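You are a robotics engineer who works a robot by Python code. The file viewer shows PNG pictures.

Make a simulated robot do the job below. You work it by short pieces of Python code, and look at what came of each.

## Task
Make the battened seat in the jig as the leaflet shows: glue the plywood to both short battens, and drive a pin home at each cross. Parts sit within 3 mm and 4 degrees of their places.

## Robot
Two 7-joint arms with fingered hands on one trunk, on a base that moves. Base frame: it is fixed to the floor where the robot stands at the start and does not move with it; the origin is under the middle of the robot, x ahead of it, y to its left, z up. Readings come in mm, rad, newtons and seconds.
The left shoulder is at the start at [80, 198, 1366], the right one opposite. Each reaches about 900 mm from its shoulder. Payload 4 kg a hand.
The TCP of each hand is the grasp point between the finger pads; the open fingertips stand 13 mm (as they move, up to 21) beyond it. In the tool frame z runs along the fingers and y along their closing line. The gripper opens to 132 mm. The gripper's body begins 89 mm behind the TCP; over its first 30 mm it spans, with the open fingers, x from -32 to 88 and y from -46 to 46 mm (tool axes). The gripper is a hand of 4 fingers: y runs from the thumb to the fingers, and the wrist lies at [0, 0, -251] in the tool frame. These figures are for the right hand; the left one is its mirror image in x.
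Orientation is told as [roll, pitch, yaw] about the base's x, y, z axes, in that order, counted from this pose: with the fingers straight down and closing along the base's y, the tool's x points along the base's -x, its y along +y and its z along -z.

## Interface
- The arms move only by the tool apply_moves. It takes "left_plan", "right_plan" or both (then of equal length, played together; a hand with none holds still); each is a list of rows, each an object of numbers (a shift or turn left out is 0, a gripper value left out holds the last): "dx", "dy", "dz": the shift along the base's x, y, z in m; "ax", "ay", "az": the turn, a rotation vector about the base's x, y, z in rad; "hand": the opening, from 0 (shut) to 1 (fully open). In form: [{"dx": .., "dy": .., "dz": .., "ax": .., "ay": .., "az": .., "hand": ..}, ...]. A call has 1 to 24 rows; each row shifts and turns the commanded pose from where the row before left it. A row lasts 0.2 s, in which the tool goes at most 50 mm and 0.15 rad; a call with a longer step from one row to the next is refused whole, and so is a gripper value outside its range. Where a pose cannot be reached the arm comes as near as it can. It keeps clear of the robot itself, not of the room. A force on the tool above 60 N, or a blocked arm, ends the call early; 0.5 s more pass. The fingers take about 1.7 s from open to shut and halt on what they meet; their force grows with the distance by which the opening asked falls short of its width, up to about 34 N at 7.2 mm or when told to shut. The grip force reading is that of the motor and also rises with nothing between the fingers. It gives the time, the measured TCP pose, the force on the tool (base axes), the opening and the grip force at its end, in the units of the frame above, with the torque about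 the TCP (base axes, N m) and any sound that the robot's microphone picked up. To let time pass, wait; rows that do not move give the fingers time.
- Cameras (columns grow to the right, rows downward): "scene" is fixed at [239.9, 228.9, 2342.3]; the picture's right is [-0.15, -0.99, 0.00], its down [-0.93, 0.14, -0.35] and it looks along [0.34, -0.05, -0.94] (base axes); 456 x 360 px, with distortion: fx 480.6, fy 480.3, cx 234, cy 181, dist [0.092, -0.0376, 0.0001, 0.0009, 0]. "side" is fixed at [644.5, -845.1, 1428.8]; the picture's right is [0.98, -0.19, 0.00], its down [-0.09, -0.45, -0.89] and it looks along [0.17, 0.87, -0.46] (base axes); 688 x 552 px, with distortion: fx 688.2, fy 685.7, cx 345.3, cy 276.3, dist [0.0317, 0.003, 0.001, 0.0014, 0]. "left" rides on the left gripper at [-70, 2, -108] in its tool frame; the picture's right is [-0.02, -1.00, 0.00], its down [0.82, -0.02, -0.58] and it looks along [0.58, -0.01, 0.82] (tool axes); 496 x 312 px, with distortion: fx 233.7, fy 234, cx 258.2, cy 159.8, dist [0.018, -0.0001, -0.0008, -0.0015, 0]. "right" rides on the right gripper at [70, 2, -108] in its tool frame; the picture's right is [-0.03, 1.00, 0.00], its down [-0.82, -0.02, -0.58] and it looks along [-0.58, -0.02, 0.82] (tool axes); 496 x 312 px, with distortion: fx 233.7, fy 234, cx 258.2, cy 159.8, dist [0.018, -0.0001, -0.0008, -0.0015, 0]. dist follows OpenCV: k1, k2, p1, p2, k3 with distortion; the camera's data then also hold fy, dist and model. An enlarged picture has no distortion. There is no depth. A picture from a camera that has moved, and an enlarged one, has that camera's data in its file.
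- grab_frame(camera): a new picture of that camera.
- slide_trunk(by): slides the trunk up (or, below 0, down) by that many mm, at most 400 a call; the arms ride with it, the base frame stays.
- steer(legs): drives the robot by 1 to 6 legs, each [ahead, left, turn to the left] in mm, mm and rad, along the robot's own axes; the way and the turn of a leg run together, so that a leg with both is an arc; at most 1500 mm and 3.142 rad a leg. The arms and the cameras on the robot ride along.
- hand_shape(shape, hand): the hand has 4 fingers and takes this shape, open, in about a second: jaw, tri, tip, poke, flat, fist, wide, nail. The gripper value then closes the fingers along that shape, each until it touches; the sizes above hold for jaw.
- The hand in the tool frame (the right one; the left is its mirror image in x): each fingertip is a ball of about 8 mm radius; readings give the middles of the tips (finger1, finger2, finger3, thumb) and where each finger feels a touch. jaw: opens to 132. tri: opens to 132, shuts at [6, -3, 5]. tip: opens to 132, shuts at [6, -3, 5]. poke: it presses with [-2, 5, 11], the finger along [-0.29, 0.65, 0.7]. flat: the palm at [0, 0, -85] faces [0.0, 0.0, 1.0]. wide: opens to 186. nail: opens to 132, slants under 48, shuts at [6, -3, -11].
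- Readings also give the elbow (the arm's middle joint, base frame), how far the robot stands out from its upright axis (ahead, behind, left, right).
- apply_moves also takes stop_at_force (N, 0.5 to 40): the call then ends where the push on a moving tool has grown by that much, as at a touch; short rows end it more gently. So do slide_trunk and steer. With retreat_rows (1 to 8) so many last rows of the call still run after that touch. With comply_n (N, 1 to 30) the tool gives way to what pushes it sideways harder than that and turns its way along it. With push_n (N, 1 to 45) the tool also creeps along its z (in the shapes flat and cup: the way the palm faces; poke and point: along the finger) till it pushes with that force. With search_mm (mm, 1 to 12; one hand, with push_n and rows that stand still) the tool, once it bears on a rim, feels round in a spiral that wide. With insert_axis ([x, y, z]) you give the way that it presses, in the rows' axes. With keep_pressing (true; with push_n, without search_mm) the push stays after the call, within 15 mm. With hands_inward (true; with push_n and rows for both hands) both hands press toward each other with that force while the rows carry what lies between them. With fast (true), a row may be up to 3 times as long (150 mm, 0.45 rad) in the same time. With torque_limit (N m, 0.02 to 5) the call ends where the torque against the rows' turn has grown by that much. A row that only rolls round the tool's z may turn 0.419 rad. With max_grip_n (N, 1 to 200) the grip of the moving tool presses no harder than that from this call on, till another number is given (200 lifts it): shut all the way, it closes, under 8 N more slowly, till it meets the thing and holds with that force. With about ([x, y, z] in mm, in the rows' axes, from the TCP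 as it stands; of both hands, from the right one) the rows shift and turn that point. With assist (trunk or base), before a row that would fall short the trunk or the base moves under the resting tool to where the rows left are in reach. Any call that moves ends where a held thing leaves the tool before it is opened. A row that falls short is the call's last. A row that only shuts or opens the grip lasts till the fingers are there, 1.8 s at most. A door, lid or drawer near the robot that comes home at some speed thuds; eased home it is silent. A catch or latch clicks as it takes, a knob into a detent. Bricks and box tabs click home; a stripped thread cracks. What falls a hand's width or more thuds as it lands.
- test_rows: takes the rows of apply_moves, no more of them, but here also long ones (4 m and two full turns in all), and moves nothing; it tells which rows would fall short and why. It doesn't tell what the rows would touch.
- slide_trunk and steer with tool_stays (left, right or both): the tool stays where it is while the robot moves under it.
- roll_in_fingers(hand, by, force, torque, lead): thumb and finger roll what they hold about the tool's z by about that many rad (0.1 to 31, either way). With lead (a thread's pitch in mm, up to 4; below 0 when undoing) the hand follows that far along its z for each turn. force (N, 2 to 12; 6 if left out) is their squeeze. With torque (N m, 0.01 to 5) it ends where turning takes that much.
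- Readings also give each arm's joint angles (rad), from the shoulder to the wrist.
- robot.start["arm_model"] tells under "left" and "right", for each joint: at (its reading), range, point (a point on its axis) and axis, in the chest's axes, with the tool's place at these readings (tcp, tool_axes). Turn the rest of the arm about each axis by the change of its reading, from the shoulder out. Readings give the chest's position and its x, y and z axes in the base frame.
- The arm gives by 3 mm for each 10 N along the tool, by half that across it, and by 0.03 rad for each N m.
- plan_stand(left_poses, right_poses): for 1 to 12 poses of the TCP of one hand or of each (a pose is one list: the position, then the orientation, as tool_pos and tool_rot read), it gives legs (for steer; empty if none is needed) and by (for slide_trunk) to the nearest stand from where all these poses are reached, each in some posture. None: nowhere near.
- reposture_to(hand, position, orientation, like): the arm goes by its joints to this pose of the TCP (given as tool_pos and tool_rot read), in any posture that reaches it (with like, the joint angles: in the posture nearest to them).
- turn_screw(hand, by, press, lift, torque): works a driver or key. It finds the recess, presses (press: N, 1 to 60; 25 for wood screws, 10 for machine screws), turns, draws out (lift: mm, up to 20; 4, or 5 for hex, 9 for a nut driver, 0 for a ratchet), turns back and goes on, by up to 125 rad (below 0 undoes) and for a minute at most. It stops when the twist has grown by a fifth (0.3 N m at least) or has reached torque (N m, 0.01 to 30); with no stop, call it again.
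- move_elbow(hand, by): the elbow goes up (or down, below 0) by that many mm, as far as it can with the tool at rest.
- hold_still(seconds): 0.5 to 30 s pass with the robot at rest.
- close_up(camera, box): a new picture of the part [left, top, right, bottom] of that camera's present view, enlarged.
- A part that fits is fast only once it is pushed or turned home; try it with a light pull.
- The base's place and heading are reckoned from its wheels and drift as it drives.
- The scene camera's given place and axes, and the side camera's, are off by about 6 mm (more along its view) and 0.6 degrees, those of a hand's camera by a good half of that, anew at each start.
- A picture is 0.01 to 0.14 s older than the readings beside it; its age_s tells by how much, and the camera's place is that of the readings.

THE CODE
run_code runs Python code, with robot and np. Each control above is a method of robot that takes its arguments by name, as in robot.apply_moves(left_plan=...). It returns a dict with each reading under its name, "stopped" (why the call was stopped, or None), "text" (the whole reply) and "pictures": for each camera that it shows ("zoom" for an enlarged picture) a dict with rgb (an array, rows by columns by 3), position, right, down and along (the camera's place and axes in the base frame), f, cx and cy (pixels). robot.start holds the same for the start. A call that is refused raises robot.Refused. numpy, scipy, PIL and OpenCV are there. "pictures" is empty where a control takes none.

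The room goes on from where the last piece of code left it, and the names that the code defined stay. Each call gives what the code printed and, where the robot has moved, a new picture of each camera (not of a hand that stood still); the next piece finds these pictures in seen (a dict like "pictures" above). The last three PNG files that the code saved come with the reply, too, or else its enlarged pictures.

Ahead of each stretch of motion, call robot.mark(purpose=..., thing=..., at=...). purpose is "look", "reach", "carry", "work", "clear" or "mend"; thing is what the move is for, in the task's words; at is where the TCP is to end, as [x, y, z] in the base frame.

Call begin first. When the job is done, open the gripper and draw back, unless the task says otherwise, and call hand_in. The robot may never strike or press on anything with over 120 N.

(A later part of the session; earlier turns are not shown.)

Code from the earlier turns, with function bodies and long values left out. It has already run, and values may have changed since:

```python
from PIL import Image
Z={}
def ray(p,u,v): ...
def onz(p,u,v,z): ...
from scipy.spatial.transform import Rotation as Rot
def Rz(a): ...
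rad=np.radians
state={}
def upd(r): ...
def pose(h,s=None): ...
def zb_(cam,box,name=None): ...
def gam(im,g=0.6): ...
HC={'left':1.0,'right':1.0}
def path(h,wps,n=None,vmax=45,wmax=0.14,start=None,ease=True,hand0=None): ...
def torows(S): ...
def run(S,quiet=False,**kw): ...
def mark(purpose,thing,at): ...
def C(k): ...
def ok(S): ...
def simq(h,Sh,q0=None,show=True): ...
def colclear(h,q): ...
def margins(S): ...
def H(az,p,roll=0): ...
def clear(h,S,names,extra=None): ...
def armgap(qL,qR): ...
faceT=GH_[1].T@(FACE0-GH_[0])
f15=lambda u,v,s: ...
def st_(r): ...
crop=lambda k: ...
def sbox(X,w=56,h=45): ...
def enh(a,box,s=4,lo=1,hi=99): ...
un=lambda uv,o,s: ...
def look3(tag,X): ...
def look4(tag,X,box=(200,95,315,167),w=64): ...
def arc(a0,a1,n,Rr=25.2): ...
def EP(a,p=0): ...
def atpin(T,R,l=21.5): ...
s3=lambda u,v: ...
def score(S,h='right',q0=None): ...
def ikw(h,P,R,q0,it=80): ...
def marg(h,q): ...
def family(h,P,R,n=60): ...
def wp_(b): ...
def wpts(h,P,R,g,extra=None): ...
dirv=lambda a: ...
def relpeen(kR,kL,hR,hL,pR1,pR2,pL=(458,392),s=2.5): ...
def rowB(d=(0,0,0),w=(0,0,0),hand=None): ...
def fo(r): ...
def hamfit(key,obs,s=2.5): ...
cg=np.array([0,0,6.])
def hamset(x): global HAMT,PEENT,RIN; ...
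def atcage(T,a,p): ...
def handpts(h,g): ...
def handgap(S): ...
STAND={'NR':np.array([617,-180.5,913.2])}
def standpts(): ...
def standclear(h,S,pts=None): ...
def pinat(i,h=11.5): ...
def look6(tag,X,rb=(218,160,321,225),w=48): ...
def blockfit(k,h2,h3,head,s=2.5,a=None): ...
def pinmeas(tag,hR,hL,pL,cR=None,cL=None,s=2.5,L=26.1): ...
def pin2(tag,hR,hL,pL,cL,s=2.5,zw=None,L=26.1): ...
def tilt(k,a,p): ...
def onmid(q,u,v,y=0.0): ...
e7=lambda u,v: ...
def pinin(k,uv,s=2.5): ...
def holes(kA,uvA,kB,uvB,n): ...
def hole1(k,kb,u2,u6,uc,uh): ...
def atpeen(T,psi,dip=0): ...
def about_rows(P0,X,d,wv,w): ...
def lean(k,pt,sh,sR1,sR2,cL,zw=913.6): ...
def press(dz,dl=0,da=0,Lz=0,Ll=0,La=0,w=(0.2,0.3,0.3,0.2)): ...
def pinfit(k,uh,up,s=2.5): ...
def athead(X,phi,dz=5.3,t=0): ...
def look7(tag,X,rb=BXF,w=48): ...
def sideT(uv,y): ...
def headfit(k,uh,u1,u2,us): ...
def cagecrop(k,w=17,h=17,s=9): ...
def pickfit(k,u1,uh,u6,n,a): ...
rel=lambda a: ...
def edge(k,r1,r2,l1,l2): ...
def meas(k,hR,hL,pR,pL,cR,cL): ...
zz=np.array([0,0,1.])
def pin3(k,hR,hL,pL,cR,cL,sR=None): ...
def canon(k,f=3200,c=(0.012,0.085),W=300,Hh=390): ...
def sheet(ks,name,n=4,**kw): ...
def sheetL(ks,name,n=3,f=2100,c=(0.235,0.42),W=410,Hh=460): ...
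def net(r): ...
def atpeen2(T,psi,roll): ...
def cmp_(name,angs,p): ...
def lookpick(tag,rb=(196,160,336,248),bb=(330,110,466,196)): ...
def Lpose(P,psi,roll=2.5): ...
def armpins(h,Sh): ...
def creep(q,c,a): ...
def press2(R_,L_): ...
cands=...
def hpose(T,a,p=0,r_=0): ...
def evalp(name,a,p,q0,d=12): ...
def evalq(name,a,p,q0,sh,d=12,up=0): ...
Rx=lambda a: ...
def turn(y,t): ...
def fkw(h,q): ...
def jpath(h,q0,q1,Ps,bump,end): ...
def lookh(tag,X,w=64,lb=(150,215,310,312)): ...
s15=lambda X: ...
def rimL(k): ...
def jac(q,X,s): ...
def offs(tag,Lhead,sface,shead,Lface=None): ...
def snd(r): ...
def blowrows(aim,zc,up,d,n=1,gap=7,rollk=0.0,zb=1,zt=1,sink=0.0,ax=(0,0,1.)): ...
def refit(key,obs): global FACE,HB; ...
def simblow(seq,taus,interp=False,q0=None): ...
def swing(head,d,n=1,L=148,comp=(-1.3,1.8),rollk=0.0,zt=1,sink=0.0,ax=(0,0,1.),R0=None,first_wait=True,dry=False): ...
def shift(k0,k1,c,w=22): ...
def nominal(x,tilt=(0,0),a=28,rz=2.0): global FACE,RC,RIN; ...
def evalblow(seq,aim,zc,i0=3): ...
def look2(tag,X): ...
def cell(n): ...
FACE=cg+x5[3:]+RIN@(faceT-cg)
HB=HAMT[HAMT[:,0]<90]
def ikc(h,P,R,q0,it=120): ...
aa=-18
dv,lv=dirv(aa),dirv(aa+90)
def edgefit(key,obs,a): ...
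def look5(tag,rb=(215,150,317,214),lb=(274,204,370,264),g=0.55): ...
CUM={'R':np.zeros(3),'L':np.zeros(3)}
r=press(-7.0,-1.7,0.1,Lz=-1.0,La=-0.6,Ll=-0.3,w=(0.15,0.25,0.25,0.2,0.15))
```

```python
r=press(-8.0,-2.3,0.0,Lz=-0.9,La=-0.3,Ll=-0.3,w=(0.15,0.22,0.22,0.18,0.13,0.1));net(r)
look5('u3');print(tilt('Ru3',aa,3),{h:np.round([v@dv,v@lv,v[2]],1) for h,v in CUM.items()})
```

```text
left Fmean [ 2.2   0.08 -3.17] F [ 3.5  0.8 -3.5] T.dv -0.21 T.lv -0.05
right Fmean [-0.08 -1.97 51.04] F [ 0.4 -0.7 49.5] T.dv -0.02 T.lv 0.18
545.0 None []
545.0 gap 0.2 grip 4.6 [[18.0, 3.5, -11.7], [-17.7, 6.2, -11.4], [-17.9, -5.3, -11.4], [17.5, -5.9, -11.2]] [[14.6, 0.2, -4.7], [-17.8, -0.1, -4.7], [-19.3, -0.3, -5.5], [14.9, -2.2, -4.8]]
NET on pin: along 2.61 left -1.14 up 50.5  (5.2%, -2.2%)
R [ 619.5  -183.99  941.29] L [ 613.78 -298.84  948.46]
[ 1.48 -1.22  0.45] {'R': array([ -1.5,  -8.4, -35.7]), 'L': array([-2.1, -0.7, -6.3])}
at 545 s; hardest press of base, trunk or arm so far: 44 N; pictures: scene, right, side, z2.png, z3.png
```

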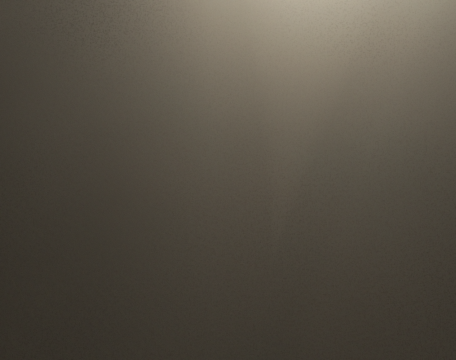

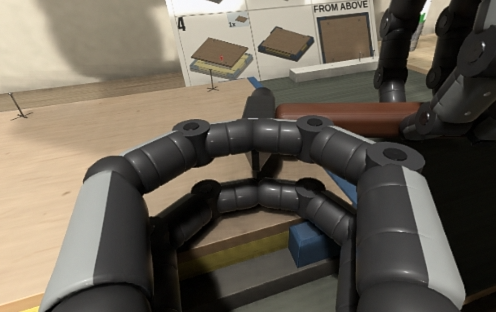

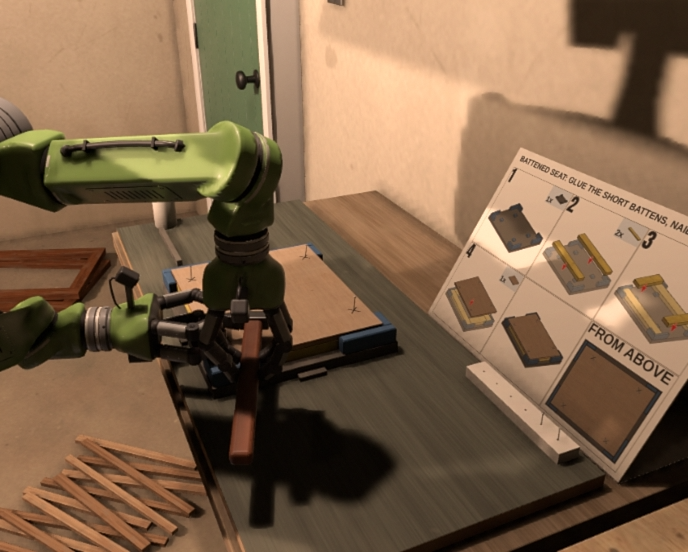

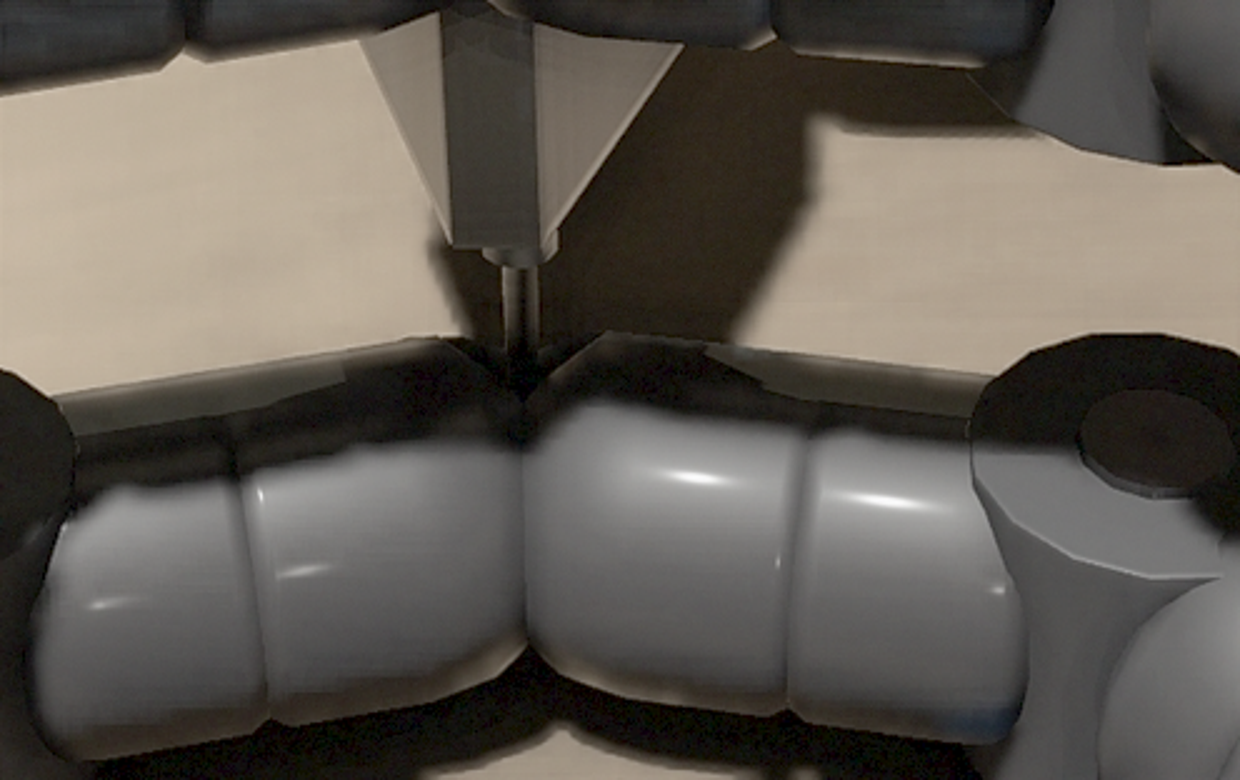

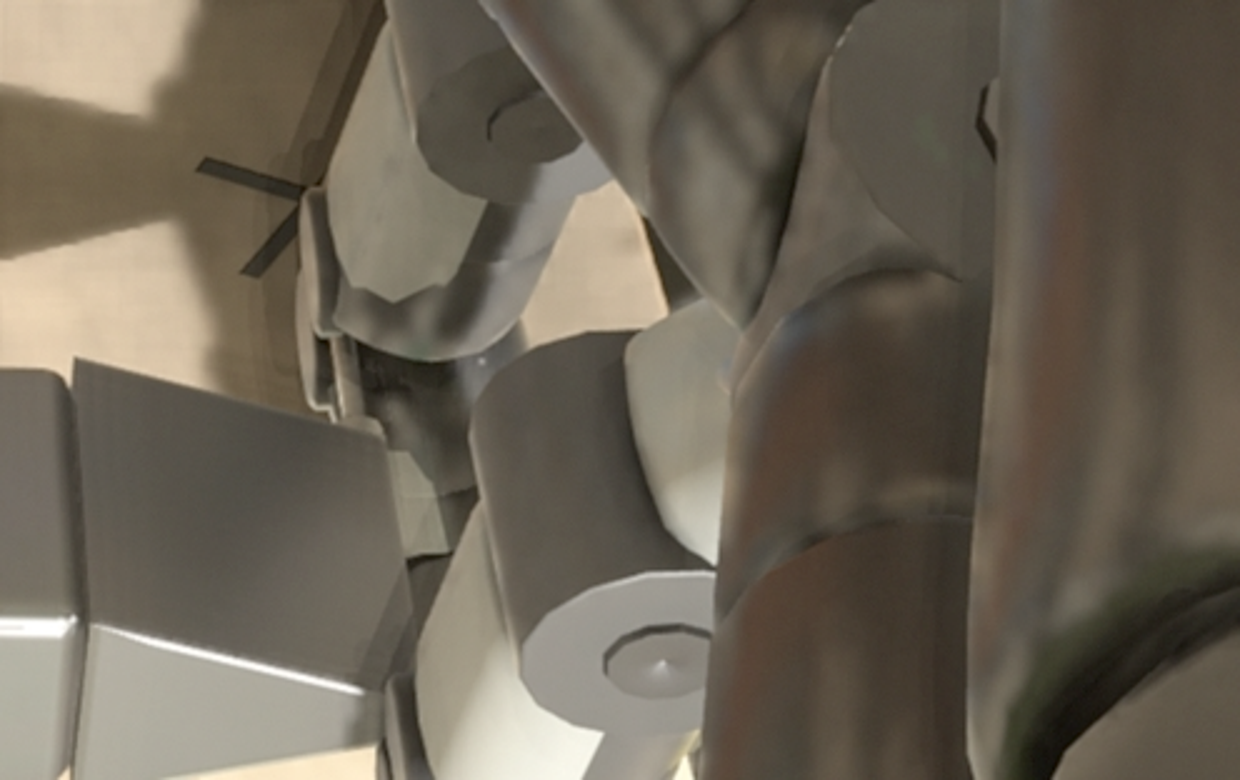

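```python
w=(0.07,0.12,0.16,0.16,0.16,0.15,0.11,0.07)
dR=23.0*zz+6.7*lv+0.9*dv;dL=0.2*zz+1.6*dv+0.6*lv
mark('clear','pin started again at the near right cross',pose('right')[0]+(0,0,2))
Rr=[rowB(dR*x) for x in w]+[rowB(0.3*zz,hand=5/132),rowB(0.8*zz,hand=12/132),rowB(0.7*zz),rowB(),rowB()]
L=[rowB(dL*x) for x in w]+[rowB()]*5
r=upd(robot.apply_moves(left_plan=L,right_plan=Rr));fo(r);st_(r);net(r);HC['right']=12/132
look5('u4')
```

```text
left Fmean [ 0.1   0.08 -1.8 ] F [ 0.7 -0.1 -1.1] T.dv -0.06 T.lv 0.02
right Fmean [-0.09  0.27  0.04] F [-0.1 -0.7  0.4] T.dv -0.00 T.lv 0.05
549.3 None []
549.3 gap 12.0 grip 0.1 [[17.4, 13.6, -10.7], [-18.3, 14.6, -11.4], [-18.1, -13.5, -10.8], [19.0, -14.0, -11.4]] None
NET on pin: along -0.09 left 0.33 up 0.9  (-9.4%, 33.4%)
R [ 620.04 -184.69  940.86] L [ 617.59 -298.82  947.24]
at 549 s; hardest press of base, trunk or arm so far: 44 N; pictures: scene, right, left, side, z2.png, z3.png
```

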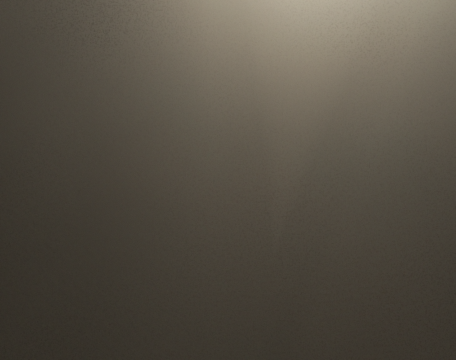

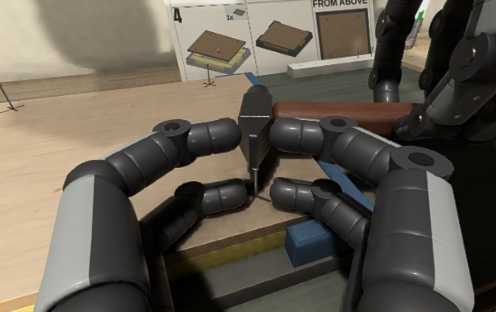

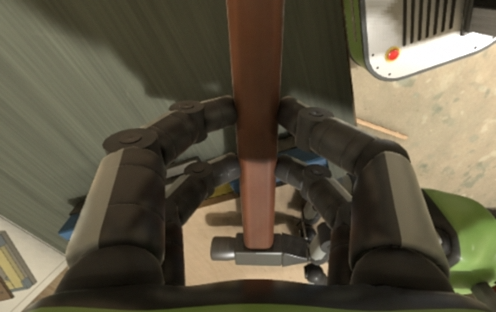

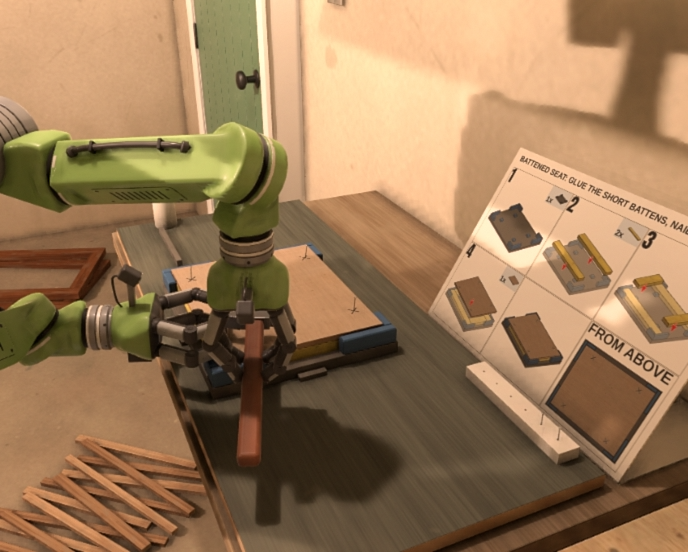

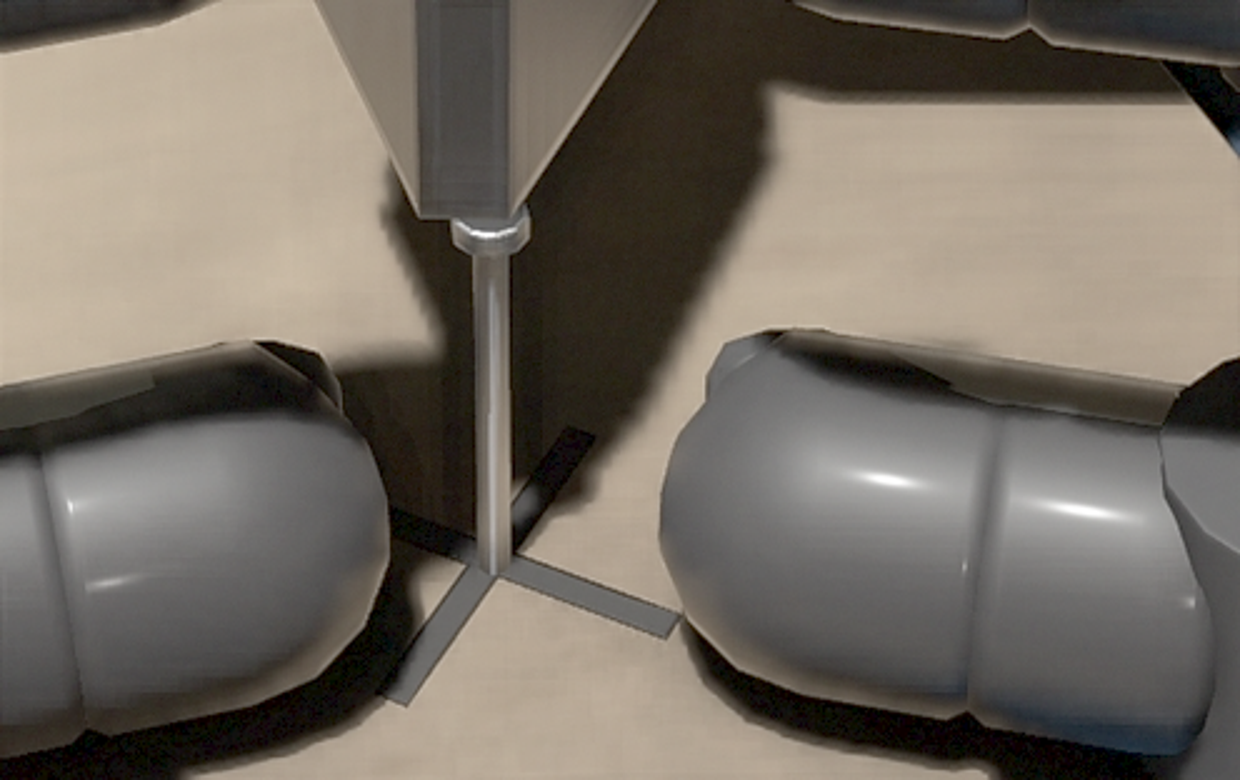

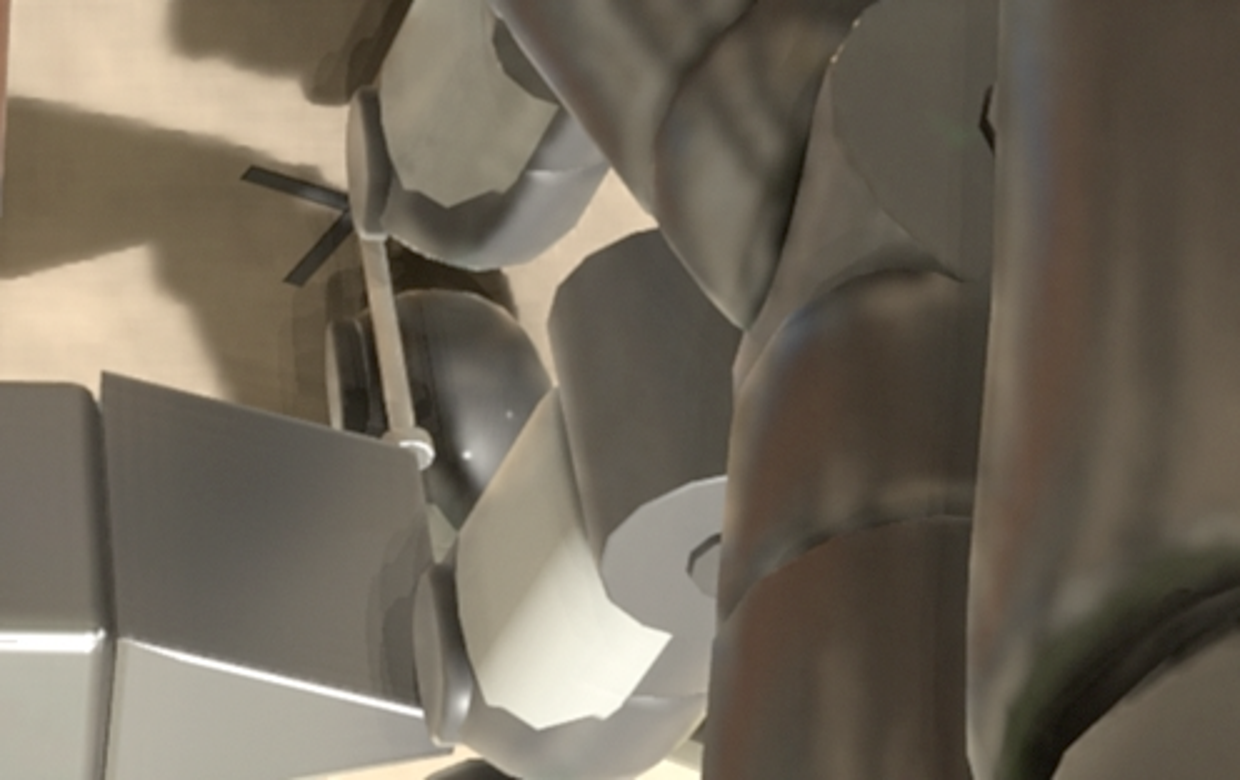

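```python
meas('u4',(491,214),(407,452),(494,563),(367,209),(494,563),(367,209))
lean('u4',(373,245),(401,425),(491,265),(494,563),(367,209))
qr=C('Ru4')
for zw in (912.6,913.2):
    ft=onz(qr,*f15(494,563,2.5),zw);o,d=ray(qr,*f15(491,214,2.5));ax=zz+dv*np.tan(rad(4.4))-lv*np.tan(rad(1.8))
    t=np.linalg.lstsq(np.c_[d,-ax],ft-o,rcond=None)[0];print(zw,ft,'height',t[1])
    print('arms',np.linalg.norm(onz(qr,*f15(394,700,2.5),zw)-onz(qr,*f15(581,431,2.5),zw)))
```

```text
errs [0.9, 0.9] [0.7, 0.7] [0.7, 0.7] len 21.4 cross [ 614.99 -181.73  913.7 ]
point-cross [0. 0. 0.] head-point [ 1.03 -0.68 21.36] head-balls [ 7.55  0.53 11.57]
u4 lean along 3.0 left -1.6 deg | along if no side lean 2.7 point-cross [-0.75  4.27]
912.6 [ 616.88 -181.85  912.6 ] height 21.370171918179064
arms 20.170617887179166
913.2 [ 616.33 -181.7   913.2 ] height 21.24812343318495
arms 20.0554202479674
at 549 s; hardest press of base, trunk or arm so far: 44 N; pictures: none, as the robot has not moved
```

```python
STAND['NR']=np.array([616.0,-181.8,913.2]);LEAN={'NR':(2.3,-2.5),'NL':(2.5,0.),'FL':(6.6,-2.4),'FR':(2.5,-2.5)};HT={'NR':21.3,'NL':23.4,'FL':23.4,'FR':23.4}
def headpos(n): return STAND[n]+HT[n]*np.r_[np.tan(np.radians(LEAN[n])),1]
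def setgrip(x):
    global FACE,HB
    hamset(np.array(x,float));FACE=cg+np.array(x[3:])+RIN@(faceT-cg);HB=HAMT[HAMT[:,0]<90]
def Rhead(a,tilt):
    t=np.radians(tilt);return Rot.from_rotvec([-t[1],t[0],0]).as_matrix()@H(a,0,-90)@RIN.T
PR0,RR0=pose('right');PL0,RL0=pose('left');qL=np.array(state['left_joint angles'])
out=[(PL0+dv*a_+(0,0,z_),RL0,13/132) for a_,z_ in((0,0),(0,2.2),(2,5),(8,10),(17,20))]
back=[(PR0-dv*a_+(0,0,z_),Rot.from_rotvec(lv*rad(p_)).as_matrix()@RR0,12/132) for a_,z_,p_ in((0,0,0),(1.5,1.5,0),(7,4,0.2),(15,9,0.8),(24,19,2.5))]
W1=[Lpose((672,-296,985),-12),Lpose((694,-215,1012),0)]
setgrip([rad(-1.5),rad(3),rad(-1),1.2,-0.5,0.3]);print(FACE)
Rn=Rhead(28,LEAN['NR']);Pn=headpos('NR')+(0.4,-0.4,10)-Rn@FACE
qa=simq('left',out+path('left',W1,start=out[-1][:2],hand0=13/132)[1:],show=False)[-1];qb,e=ikc('left',Pn,Rn,[-0.98,-0.45,0.75,1.2,-1.0,-1.85,-0.85]);print(np.round(qa,2),np.round(qb,2),e,Pn)
W2=jpath('left',qa,qb,[(682,-150,1045),(660,-108,1068),(632,-90,1074),(602,-88,1062)],[0,0,0,0,0,0.1,0],(Pn+(3,0,42),Rn))+[(Pn,Rn)]
SL=out+path('left',W1+W2,start=out[-1][:2],hand0=13/132)[1:]
WR=[((590,-225,985),EP(-19,8)),((625,-320,990),EP(-20,9)),((690,-440,984),EP(-22,9)),((712,-562,982),EP(-27,9))]
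SR=path('right',WR,start=back[-1][:2],hand0=12/132)
for wt in (3,5,7):
    R_=back+[back[-1]]*wt+SR[1:];n=max(len(SL),len(R_))
    S={'left':SL+[SL[-1]]*(n-len(SL)),'right':R_+[R_[-1]]*(n-len(R_))}
    QL,QR=simq('left',S['left'],show=False),simq('right',S['right'],show=False)
    print(wt,n,len(R_),'hands',handgap(S).tolist(),'\narms',[round(armgap(a,b)) for a,b in zip(QL,QR)])
print('pins',standclear('left',SL).tolist(),standclear('right',R_).tolist());print({k:v.min() for k,v in clear('left',SL,['top','leaf','fences'],HAMT).items()},margins(S),ok(S))
```

```text
[108.54  37.66   2.04]
[-0.46  0.67  0.77  0.32  0.74 -2.19  1.18] [-0.98 -0.43  0.74  1.14 -1.01 -1.84 -0.94] 3.443813814106014e-06 [560.77 -94.08 990.14]
3 32 19 hands [-1, -1, 4, 16, 32, 42, 52, 53, 67, 55, 44, -1, -4, 47, 106, 140, 183, 209, 213, 201, 191, 176, 163, 154, 148, 143, 139, 140, 146, 157, 160, 161] 
arms [105, 105, 107, 111, 108, 120, 135, 134, 125, 108, 111, 121, 133, 154, 177, 192, 200, 198, 192, 182, 169, 150, 131, 114, 101, 87, 73, 64, 63, 71, 79, 85]
5 32 21 hands [-1, -1, 4, 16, 32, 42, 52, 53, 67, 75, 64, 48, 4, -15, 42, 98, 133, 157, 188, 192, 191, 176, 163, 154, 148, 143, 139, 140, 146, 157, 160, 161] 
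arms [105, 105, 107, 111, 108, 120, 135, 134, 133, 127, 111, 90, 94, 110, 132, 146, 161, 171, 177, 176, 169, 150, 131, 114, 101, 87, 73, 64, 63, 71, 79, 85]
7 32 23 hands [-1, -1, 4, 16, 32, 42, 52, 53, 67, 75, 71, 68, 39, 5, -11, 33, 88, 116, 133, 154, 163, 166, 163, 154, 148, 143, 139, 140, 146, 157, 160, 161] 
arms [105, 105, 107, 111, 108, 120, 135, 134, 133, 127, 120, 111, 91, 71, 79, 100, 113, 127, 140, 148, 153, 145, 131, 114, 101, 87, 73, 64, 63, 71, 79, 85]
pins [0, 2, 5, 12, 25, 37, 57, 79, 84, 88, 90, 83, 71, 58, 50, 51, 61, 77, 96, 113, 117, 111, 107, 105, 103, 97, 94, 92, 71, 47, 18, 3] [3, 4, 8, 15, 24, 24, 24, 24, 24, 24, 24, 24, 26, 36, 47, 65, 98, 134, 166, 198, 220, 240, 250]
left end [-0.98, -0.43, 0.74, 1.14, -1.01, -1.84, -0.94] min [-0.98, -0.48, 0.52, 0.31, -1.01, -2.47, -1.06] max [-0.46, 0.84, 1.07, 1.3, 0.74, -1.84, 1.17] err 0.001
  column clearance 89
right end [0.28, -0.53, 1.1, 0.88, 1.72, 0.22, -0.24] min [-0.94, -0.84, 0.86, 0.83, 1.12, 0.22, -0.33] max [0.28, -0.4, 1.11, 1.2, 1.72, 1.47, -0.12] err 0.001
  column clearance 5
MARGIN right
{'top': np.int64(21), 'leaf': np.int64(240), 'fences': np.int64(21)} False True
at 549 s; hardest press of base, trunk or arm so far: 44 N; pictures: scene, side
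```

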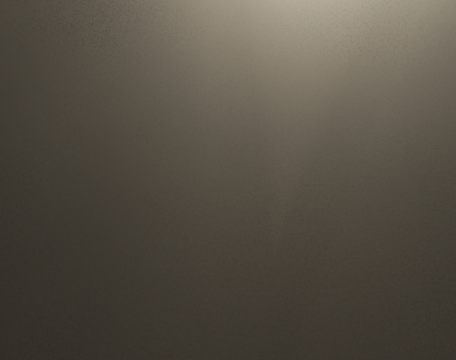

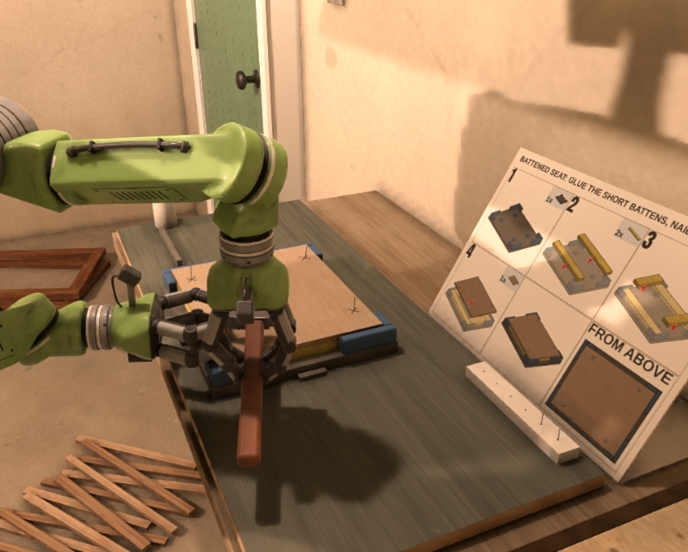

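```python
for nm,W1,Wp in (('a',[Lpose((672,-296,988),-14),Lpose((698,-215,1015),-8)],[(700,-140,1048),(672,-100,1078),(638,-86,1086),(604,-88,1068)]),
                 ('b',[Lpose((672,-296,988),-14),Lpose((700,-200,1005),-4),Lpose((700,-110,1020),6)],[(682,-72,1050),(655,-62,1072),(625,-70,1076),(596,-82,1060)])):
    qa=simq('left',out+path('left',W1,start=out[-1][:2],hand0=13/132)[1:],show=False)[-1]
    W2=jpath('left',qa,qb,Wp,[0,0,0,0,0,0.1,0],(Pn+(3,0,42),Rn))+[(Pn,Rn)]
    SL=out+path('left',W1+W2,start=out[-1][:2],hand0=13/132)[1:]
    WR=[((600,-235,972),EP(-18,7)),((648,-335,978),EP(-19,8)),((705,-440,982),EP(-22,9)),((716,-562,982),EP(-27,9))]
    SR=path('right',WR,start=back[-1][:2],hand0=12/132)
    for wt in (3,4,5,6):
        R_=back+[back[-1]]*wt+SR[1:];n=max(len(SL),len(R_))
        S={'left':SL+[SL[-1]]*(n-len(SL)),'right':R_+[R_[-1]]*(n-len(R_))}
        QL,QR=simq('left',S['left'],show=False),simq('right',S['right'],show=False)
        hg=handgap(S);print(nm,wt,n,'hands',hg[5:20].tolist(),'arms',min(round(armgap(a,b)) for a,b in zip(QL,QR)));cands[nm+str(wt)]=S
    print('col',[round(colclear('right',q)) for q in QR[:len(R_)]],min(round(colclear('left',q)) for q in QL),'pins',standclear('left',SL)[4:-2].min(),standclear('right',R_)[4:].min(),ok(S))
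```

```text
a 3 31 hands [42, 57, 65, 74, 64, 22, -13, 19, 67, 111, 155, 202, 227, 224, 211] arms 62
a 4 31 hands [42, 57, 65, 80, 73, 53, 1, -15, 39, 95, 126, 173, 204, 215, 211] arms 62
a 5 31 hands [42, 57, 65, 80, 81, 73, 28, -18, 9, 61, 108, 144, 174, 199, 202] arms 62
a 6 31 hands [42, 57, 65, 80, 81, 80, 51, 3, -13, 32, 86, 122, 147, 177, 185] arms 62
col [107, 106, 105, 104, 104, 104, 104, 104, 104, 104, 104, 103, 99, 92, 86, 75, 48, 25, 6, 16, 24, 28] 89 pins 25 19 True
b 3 35 hands [42, 56, 60, 67, 62, 77, 49, 36, 75, 113, 150, 182, 216, 243, 250] arms 60
b 4 35 hands [42, 56, 60, 72, 67, 82, 68, 34, 39, 82, 126, 153, 193, 231, 250] arms 60
b 5 35 hands [42, 56, 60, 72, 69, 74, 82, 45, 19, 51, 91, 128, 161, 206, 238] arms 60
b 6 35 hands [42, 56, 60, 72, 69, 74, 83, 64, 24, 15, 65, 105, 133, 173, 215] arms 60
col [107, 106, 105, 104, 104, 104, 104, 104, 104, 104, 104, 103, 99, 92, 86, 75, 48, 25, 6, 16, 24, 28] 86 pins 25 19 True
at 549 s; hardest press of base, trunk or arm so far: 44 N; pictures: scene, side
```

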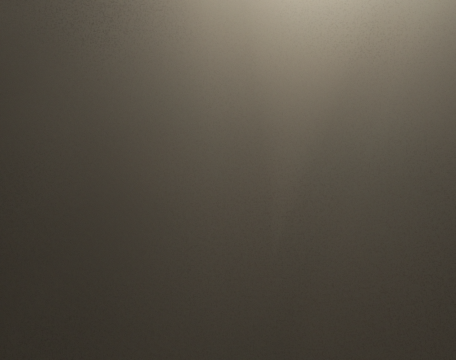

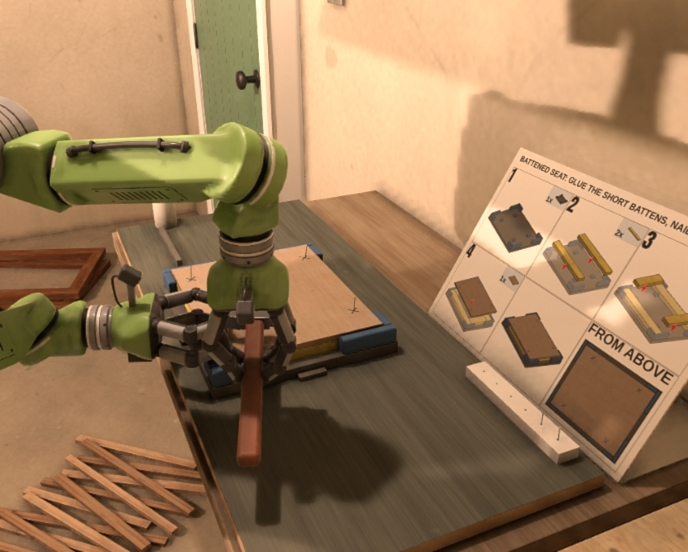

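```python
WR=[((602,-235,972),EP(-18,7)),((662,-335,974),EP(-19,8)),((735,-445,972),EP(-22,9)),((738,-565,972),EP(-27,9))]
SR=path('right',WR,start=back[-1][:2],hand0=12/132)
R_=back+[back[-1]]*3+SR[1:];n=max(len(SL),len(R_))
S={'left':SL+[SL[-1]]*(n-len(SL)),'right':R_+[R_[-1]]*(n-len(R_))}
QL,QR=simq('left',S['left'],show=False),simq('right',S['right'],show=False)
hg=handgap(S);ag=[round(armgap(a,b)) for a,b in zip(QL,QR)];cr=[round(colclear('right',q)) for q in QR[:len(R_)]];print(hg.tolist(),min(ag),cr,clear('right',R_,['leaf','top','fences']))
if min(cr)>=18 and hg[4:].min()>25 and min(ag)>40 and margins(S) and ok(S):
    mark('carry','hammer, turned face-down over the near right pin; right hand drawn aside',Pn)
    r=run(S)
    lookh('v0',STAND['NR']+(0,0,20),lb=(160,215,320,312))
```

```text
[-1, -1, 4, 16, 32, 42, 56, 60, 67, 60, 75, 44, 23, 56, 87, 114, 147, 191, 230, 252, 251, 236, 221, 207, 191, 177, 166, 161, 155, 152, 155, 162, 174, 176, 178] 60 [107, 106, 105, 104, 104, 104, 104, 104, 103, 99, 93, 88, 80, 55, 35, 22, 24, 35, 43, 47] {'leaf': array([331, 333, 339, 347, 359, 359, 359, 359, 358, 356, 342, 319, 295, 269, 242, 224, 220, 218, 216, 215]), 'top': array([  0,   1,   4,   9,  20,  20,  20,  20,  25,  32,  34,  38,  50,  73, 100, 119, 141, 166, 186, 197]), 'fences': array([  0,   2,   4,   9,  20,  20,  20,  20,  25,  33,  34,  37,  44,  63,  88, 103, 125, 150, 170, 181])}
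at 549 s; hardest press of base, trunk or arm so far: 44 N; pictures: none, as the robot has not moved
```

```python
R_=back+[back[-1]]*2+SR[1:];n=max(len(SL),len(R_))
S={'left':SL+[SL[-1]]*(n-len(SL)),'right':R_+[R_[-1]]*(n-len(R_))}
QL,QR=simq('left',S['left'],show=False),simq('right',S['right'],show=False)
hg=handgap(S);ag=[round(armgap(a,b)) for a,b in zip(QL,QR)];print(hg.tolist(),min(ag))
if hg[4:].min()>=22 and min(ag)>40 and margins(S) and ok(S):
    mark('carry','hammer, turned face-down over the near right pin; right hand drawn aside',Pn)
    r=run(S)
    lookh('v0',STAND['NR']+(0,0,20),lb=(160,215,320,312))
```

```text
[-1, -1, 4, 16, 32, 42, 56, 63, 57, 62, 54, 35, 42, 78, 116, 140, 178, 214, 242, 252, 251, 236, 221, 207, 191, 177, 166, 161, 155, 152, 155, 162, 174, 176, 178] 60
left end [-0.98, -0.43, 0.74, 1.14, -1.01, -1.84, -0.94] min [-0.98, -0.48, 0.49, 0.29, -1.01, -2.57, -1.06] max [-0.26, 0.87, 1.16, 1.29, 0.87, -1.84, 1.16] err 0.001
  column clearance 86
right end [0.27, -0.39, 1.01, 0.82, 1.62, 0.23, -0.14] min [-0.94, -0.74, 0.86, 0.82, 1.12, 0.23, -0.25] max [0.27, -0.39, 1.05, 1.12, 1.62, 1.47, -0.12] err 0.001
  column clearance 22
t 557.6 stopped None
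left [561.48 -93.9  991.  ] rpy [-90.87  -4.53 121.21] F [-0.17 -0.27 -2.1 ] T [0.17, 0.1, -0.01] gap 18.8 grip 27.1 q [-0.981, -0.442, 0.778, 1.11, -1.005, -1.85, -0.937]
right [ 739.37 -565.74  971.4 ] rpy [ -1.09  81.25 152.15] F [-0.61 -0.37 -0.4 ] T [-0.01, 0.0, 0.02] gap 12.0 grip 0.0 q [0.278, -0.387, 1.011, 0.81, 1.595, 0.216, -0.103]
  > left_touch: [[-18.0, 11.9, 3.1], [18.6, 12.3, 4.0], [18.0, -11.1, 4.0], [-18.5, -12.2, 4.8]]
  > left joints allow a turn about the tool's z of: [2.269, -4.014]
  > right joints allow a turn about the tool's z of: [3.84, -3.84]
  > hardest press of base, trunk or arm so far: 44 N
  > stops so far: 3
at 558 s; hardest press of base, trunk or arm so far: 44 N; pictures: scene, right, left, side, z2.png, z3.png
```

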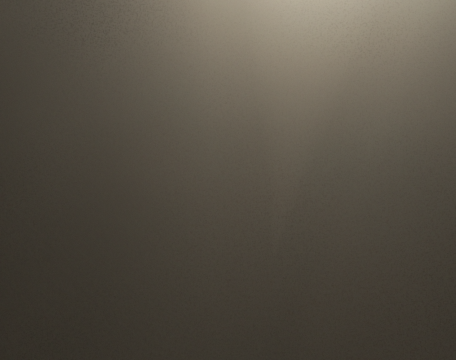

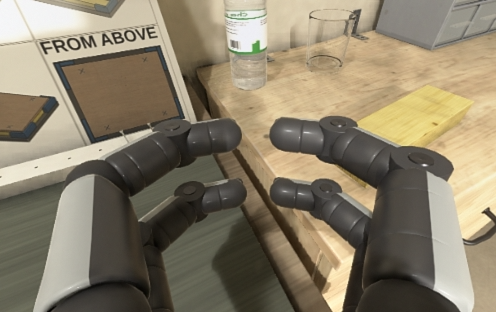

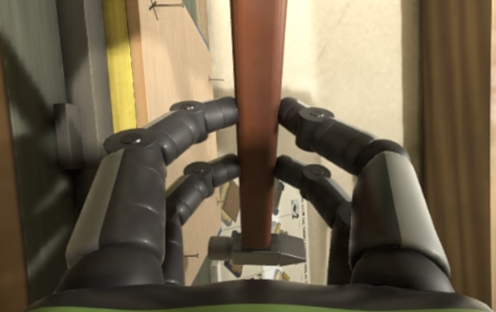

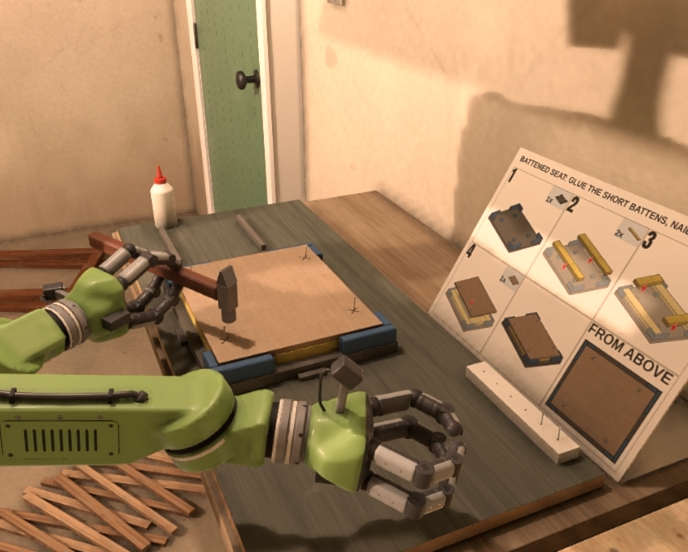

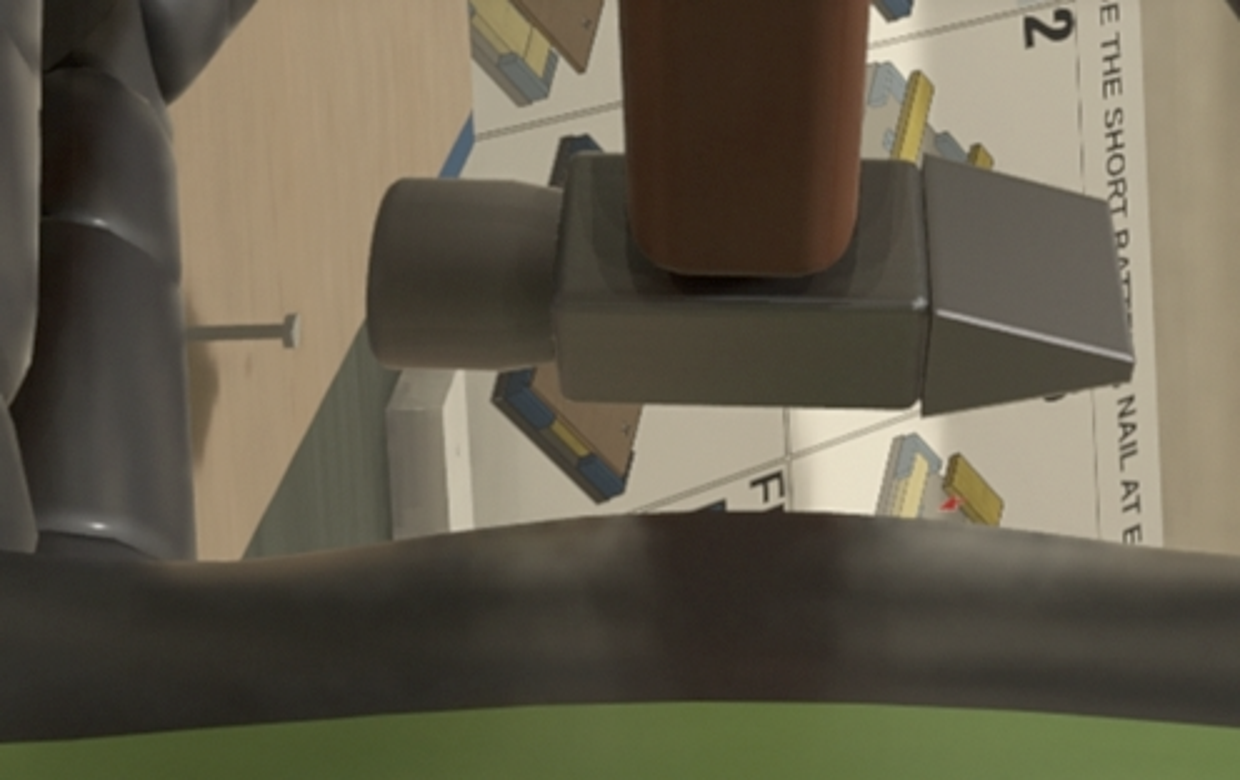

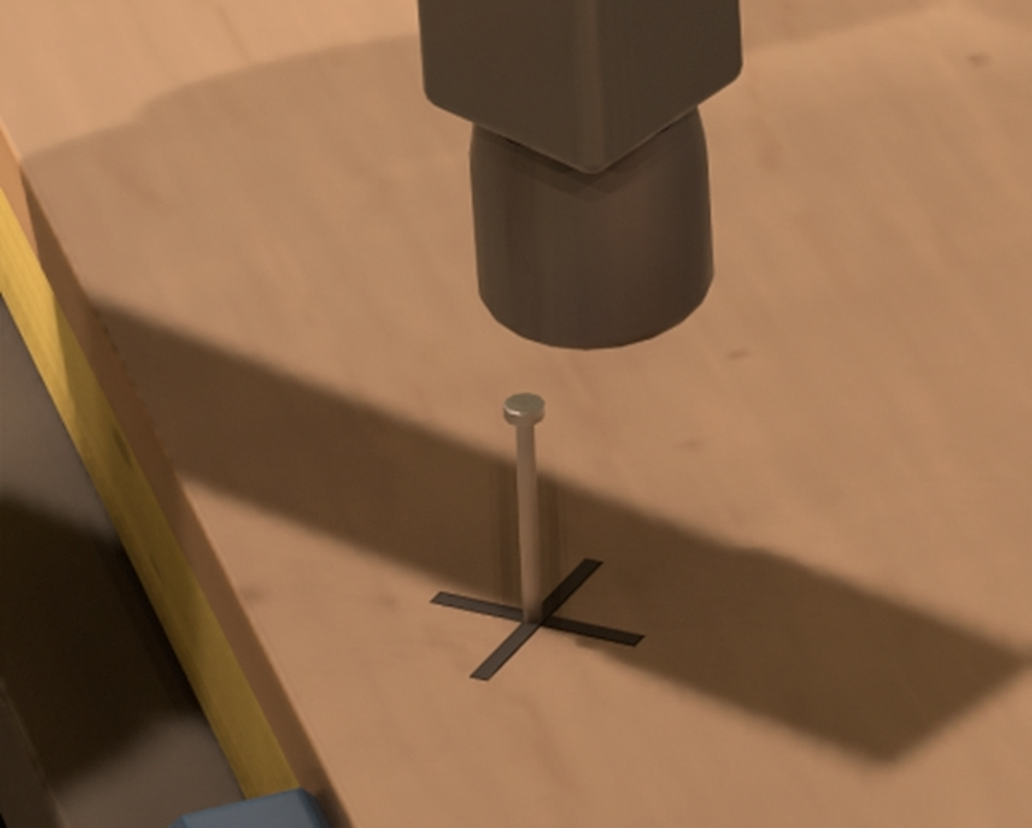

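```python
XIN=hamfit('Lv0',dict(eb=(1105,203),et=(1133,360),bb=(924,155),bt=(935,314),bf=(922,416)));setgrip(XIN);print(FACE,rimL('Lv0').mean(0))
hd,A=offs('v0',(298,330),(596,293),(524,403))
P,R=C('Lv0')['toolf'];print('axis',np.degrees((R@RIN@np.array([0,-1.,0]))[:2]),'offset in tool',R.T@(hd-P-R@FACE));print(state['left_fingertips'])
```

```text
in-grip rot deg [-1.4  0.3  0.3] t [ 1.4 -0.8  0.1] res 1.39
world tilt vs hanging ref (about dv, lv, z) deg [-84.2 -98.3 124.1]
[107.86  39.89   6.99] [368.71 283.08]
face model [ 621.9 -179.7  942.8] head-face [-7.5 -2.3 -7. ] -> head (model frame) [ 614.4 -182.   935.8] res [-7.2  4.2  1.3 -6.7]
axis [ 2.98 -3.8 ] offset in tool [-1.33  7.03 -7.69]
[[-18.0, 16.4, 3.9], [16.9, 15.5, 4.2], [18.3, -16.5, 4.0], [-18.6, -15.5, 5.4]]
at 558 s; hardest press of base, trunk or arm so far: 44 N; pictures: none, as the robot has not moved
```

```python
CMD=[C('Lv0')['toolf'][0].copy(),Rn.copy()]
HEAD=CMD[0]+CMD[1]@FACE+np.array([-7.3,-2.1,-7.6]);HEAD0=HEAD.copy();print(HEAD)
RC=Rhead(28,LEAN['NR']);XH=RC[:,0].copy();XH[2]=0;XH/=np.linalg.norm(XH)
def axis(n,extra): return np.r_[np.tan(np.radians(LEAN[n])),1]+XH*np.tan(rad(extra))
def swing(head,d,n=1,L=148,comp=2.4,rollk=0.0,zt=1,sink=0.0,ax=(0,0,1.),dry=False,hand=None,pre=None):
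    "strokes of L mm of face travel that are commanded d beyond the head; ends at the top"
    P,R=CMD;R0=RC;ax=np.array(ax,float);ax/=np.linalg.norm(ax)
    def at(s,i):
        Rr=R0@Rz(-rollk*s);T=head-XH*comp+ax*(s-sink*i)
        return (T-Rr@FACE,Rr,None)
    seq=[(P,R,None)];top=at(L-d,0);far=np.linalg.norm(top[0]-P)
    if far>20: seq+=[top]*2
    elif far>0.3 or Rot.from_matrix(top[1]@R.T).magnitude()>0.004: seq+=[top]
    for i in range(n):
        seq+=[at(-d,i),at(L-d,i)]
        if i<n-1: seq+=[at(L-d,i+1)]*zt
    if dry: return seq
    rows=torows(seq)
    if hand is not None: rows[0]['hand']=hand;HC['left']=hand
    r=upd(robot.apply_moves(left_plan=rows,fast=True))
    if not r['stopped']: CMD[0],CMD[1]=seq[-1][0],seq[-1][1]
    print('t',r['t'],'stopped',r['stopped'],'pose-cmd',np.round(pose('left')[0]-CMD[0],1),'gap',r['left_finger_gap'],'grip',r['left_grasp_force'],'tips',r['left_fingertips'])
    for l in r['text'].split('\n'):
        if not l.startswith(('t:','left_','right_','left joints','right joints','trunk','robot x','stands','chest','hardest press of base, trunk or arm so far: 44','stops so far: 3')): print('  >',l)
    return r
def look3(tag,n='NR'):
    Z['L'+tag]=zb_('left',[160,215,320,312]);Z['s'+tag]=zb_('side',sbox(STAND[n]+(0,0,20),64,51))
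    a=np.array(Image.fromarray(gam(Z['L'+tag]['rgb'],0.75)).resize((1240,780),Image.BICUBIC))[120:520,280:1240]
    b=np.array(Image.fromarray(gam(Z['s'+tag]['rgb'],0.8)).resize((1032,828),Image.BICUBIC))[340:740,380:700]
    Image.fromarray(np.hstack([a,b])).save('z2.png')
seq=swing(HEAD,52,ax=axis('NR',4),dry=True);evalblow(seq,HEAD[:2],HEAD[2],2)
print({k:v.min() for k,v in clear('left',[(a,b,19/132) for a,b,_ in seq],['top','fences','base','bench']).items()},margins({'left':seq}),ok({'left':seq}))
mark('work','hammer the near right pin home',seq[-1][0])
r=swing(HEAD,52,ax=axis('NR',4),hand=0.0);look3('v1')
```

```text
[ 614.27 -182.16  935.56]
     exp.1 over 16.3  off at contact [ 1.1 -0.8] v [ -42.   59. -547.] at bottom [-0.5  1.4] max qd 2.8
     2x.05 over 20.6  off at contact [ 0.8 -0.5] v [ -50.   72. -690.] at bottom [-1.3  2.5] max qd 2.2
   int+.08 over 14.6  off at contact [ 0.9 -0.6] v [ -48.   69. -674.] at bottom [-0.7  1.7] max qd 1.9
 int+2x.05 over 15.0  off at contact [ 0.7 -0.3] v [ -44.   64. -557.] at bottom [-0.9  1.9] max qd 1.9
int+3x.035 over 19.0  off at contact [ 0.5 -0.1] v [ -48.   69. -608.] at bottom [-1.4  2.6] max qd 2.0
    2x.065 over 8.1  off at contact [ 1.1 -0.8] v [ -43.   61. -540.] at bottom [-0.1  0.8] max qd 1.9
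left end [-0.98, -0.59, 0.97, 1.3, -1.02, -1.78, -1.18] min [-0.98, -0.59, 0.67, 1.01, -1.05, -1.84, -1.18] max [-0.98, -0.41, 0.97, 1.31, -1.01, -1.78, -0.76] err 0.0
  column clearance 104
{'top': np.int64(19), 'fences': np.int64(5), 'base': np.int64(12), 'bench': np.int64(6)} True True
t 559.0 stopped None pose-cmd [ 1.4 -0.8 -0.3] gap 19.2 grip 34.1 tips [[-18.0, 16.4, 3.9], [16.9, 15.5, 4.2], [18.4, -15.6, 4.6], [-18.4, -15.8, 5.4]]
at 559 s; hardest press of base, trunk or arm so far: 44 N; pictures: scene, left, side, z2.png
```

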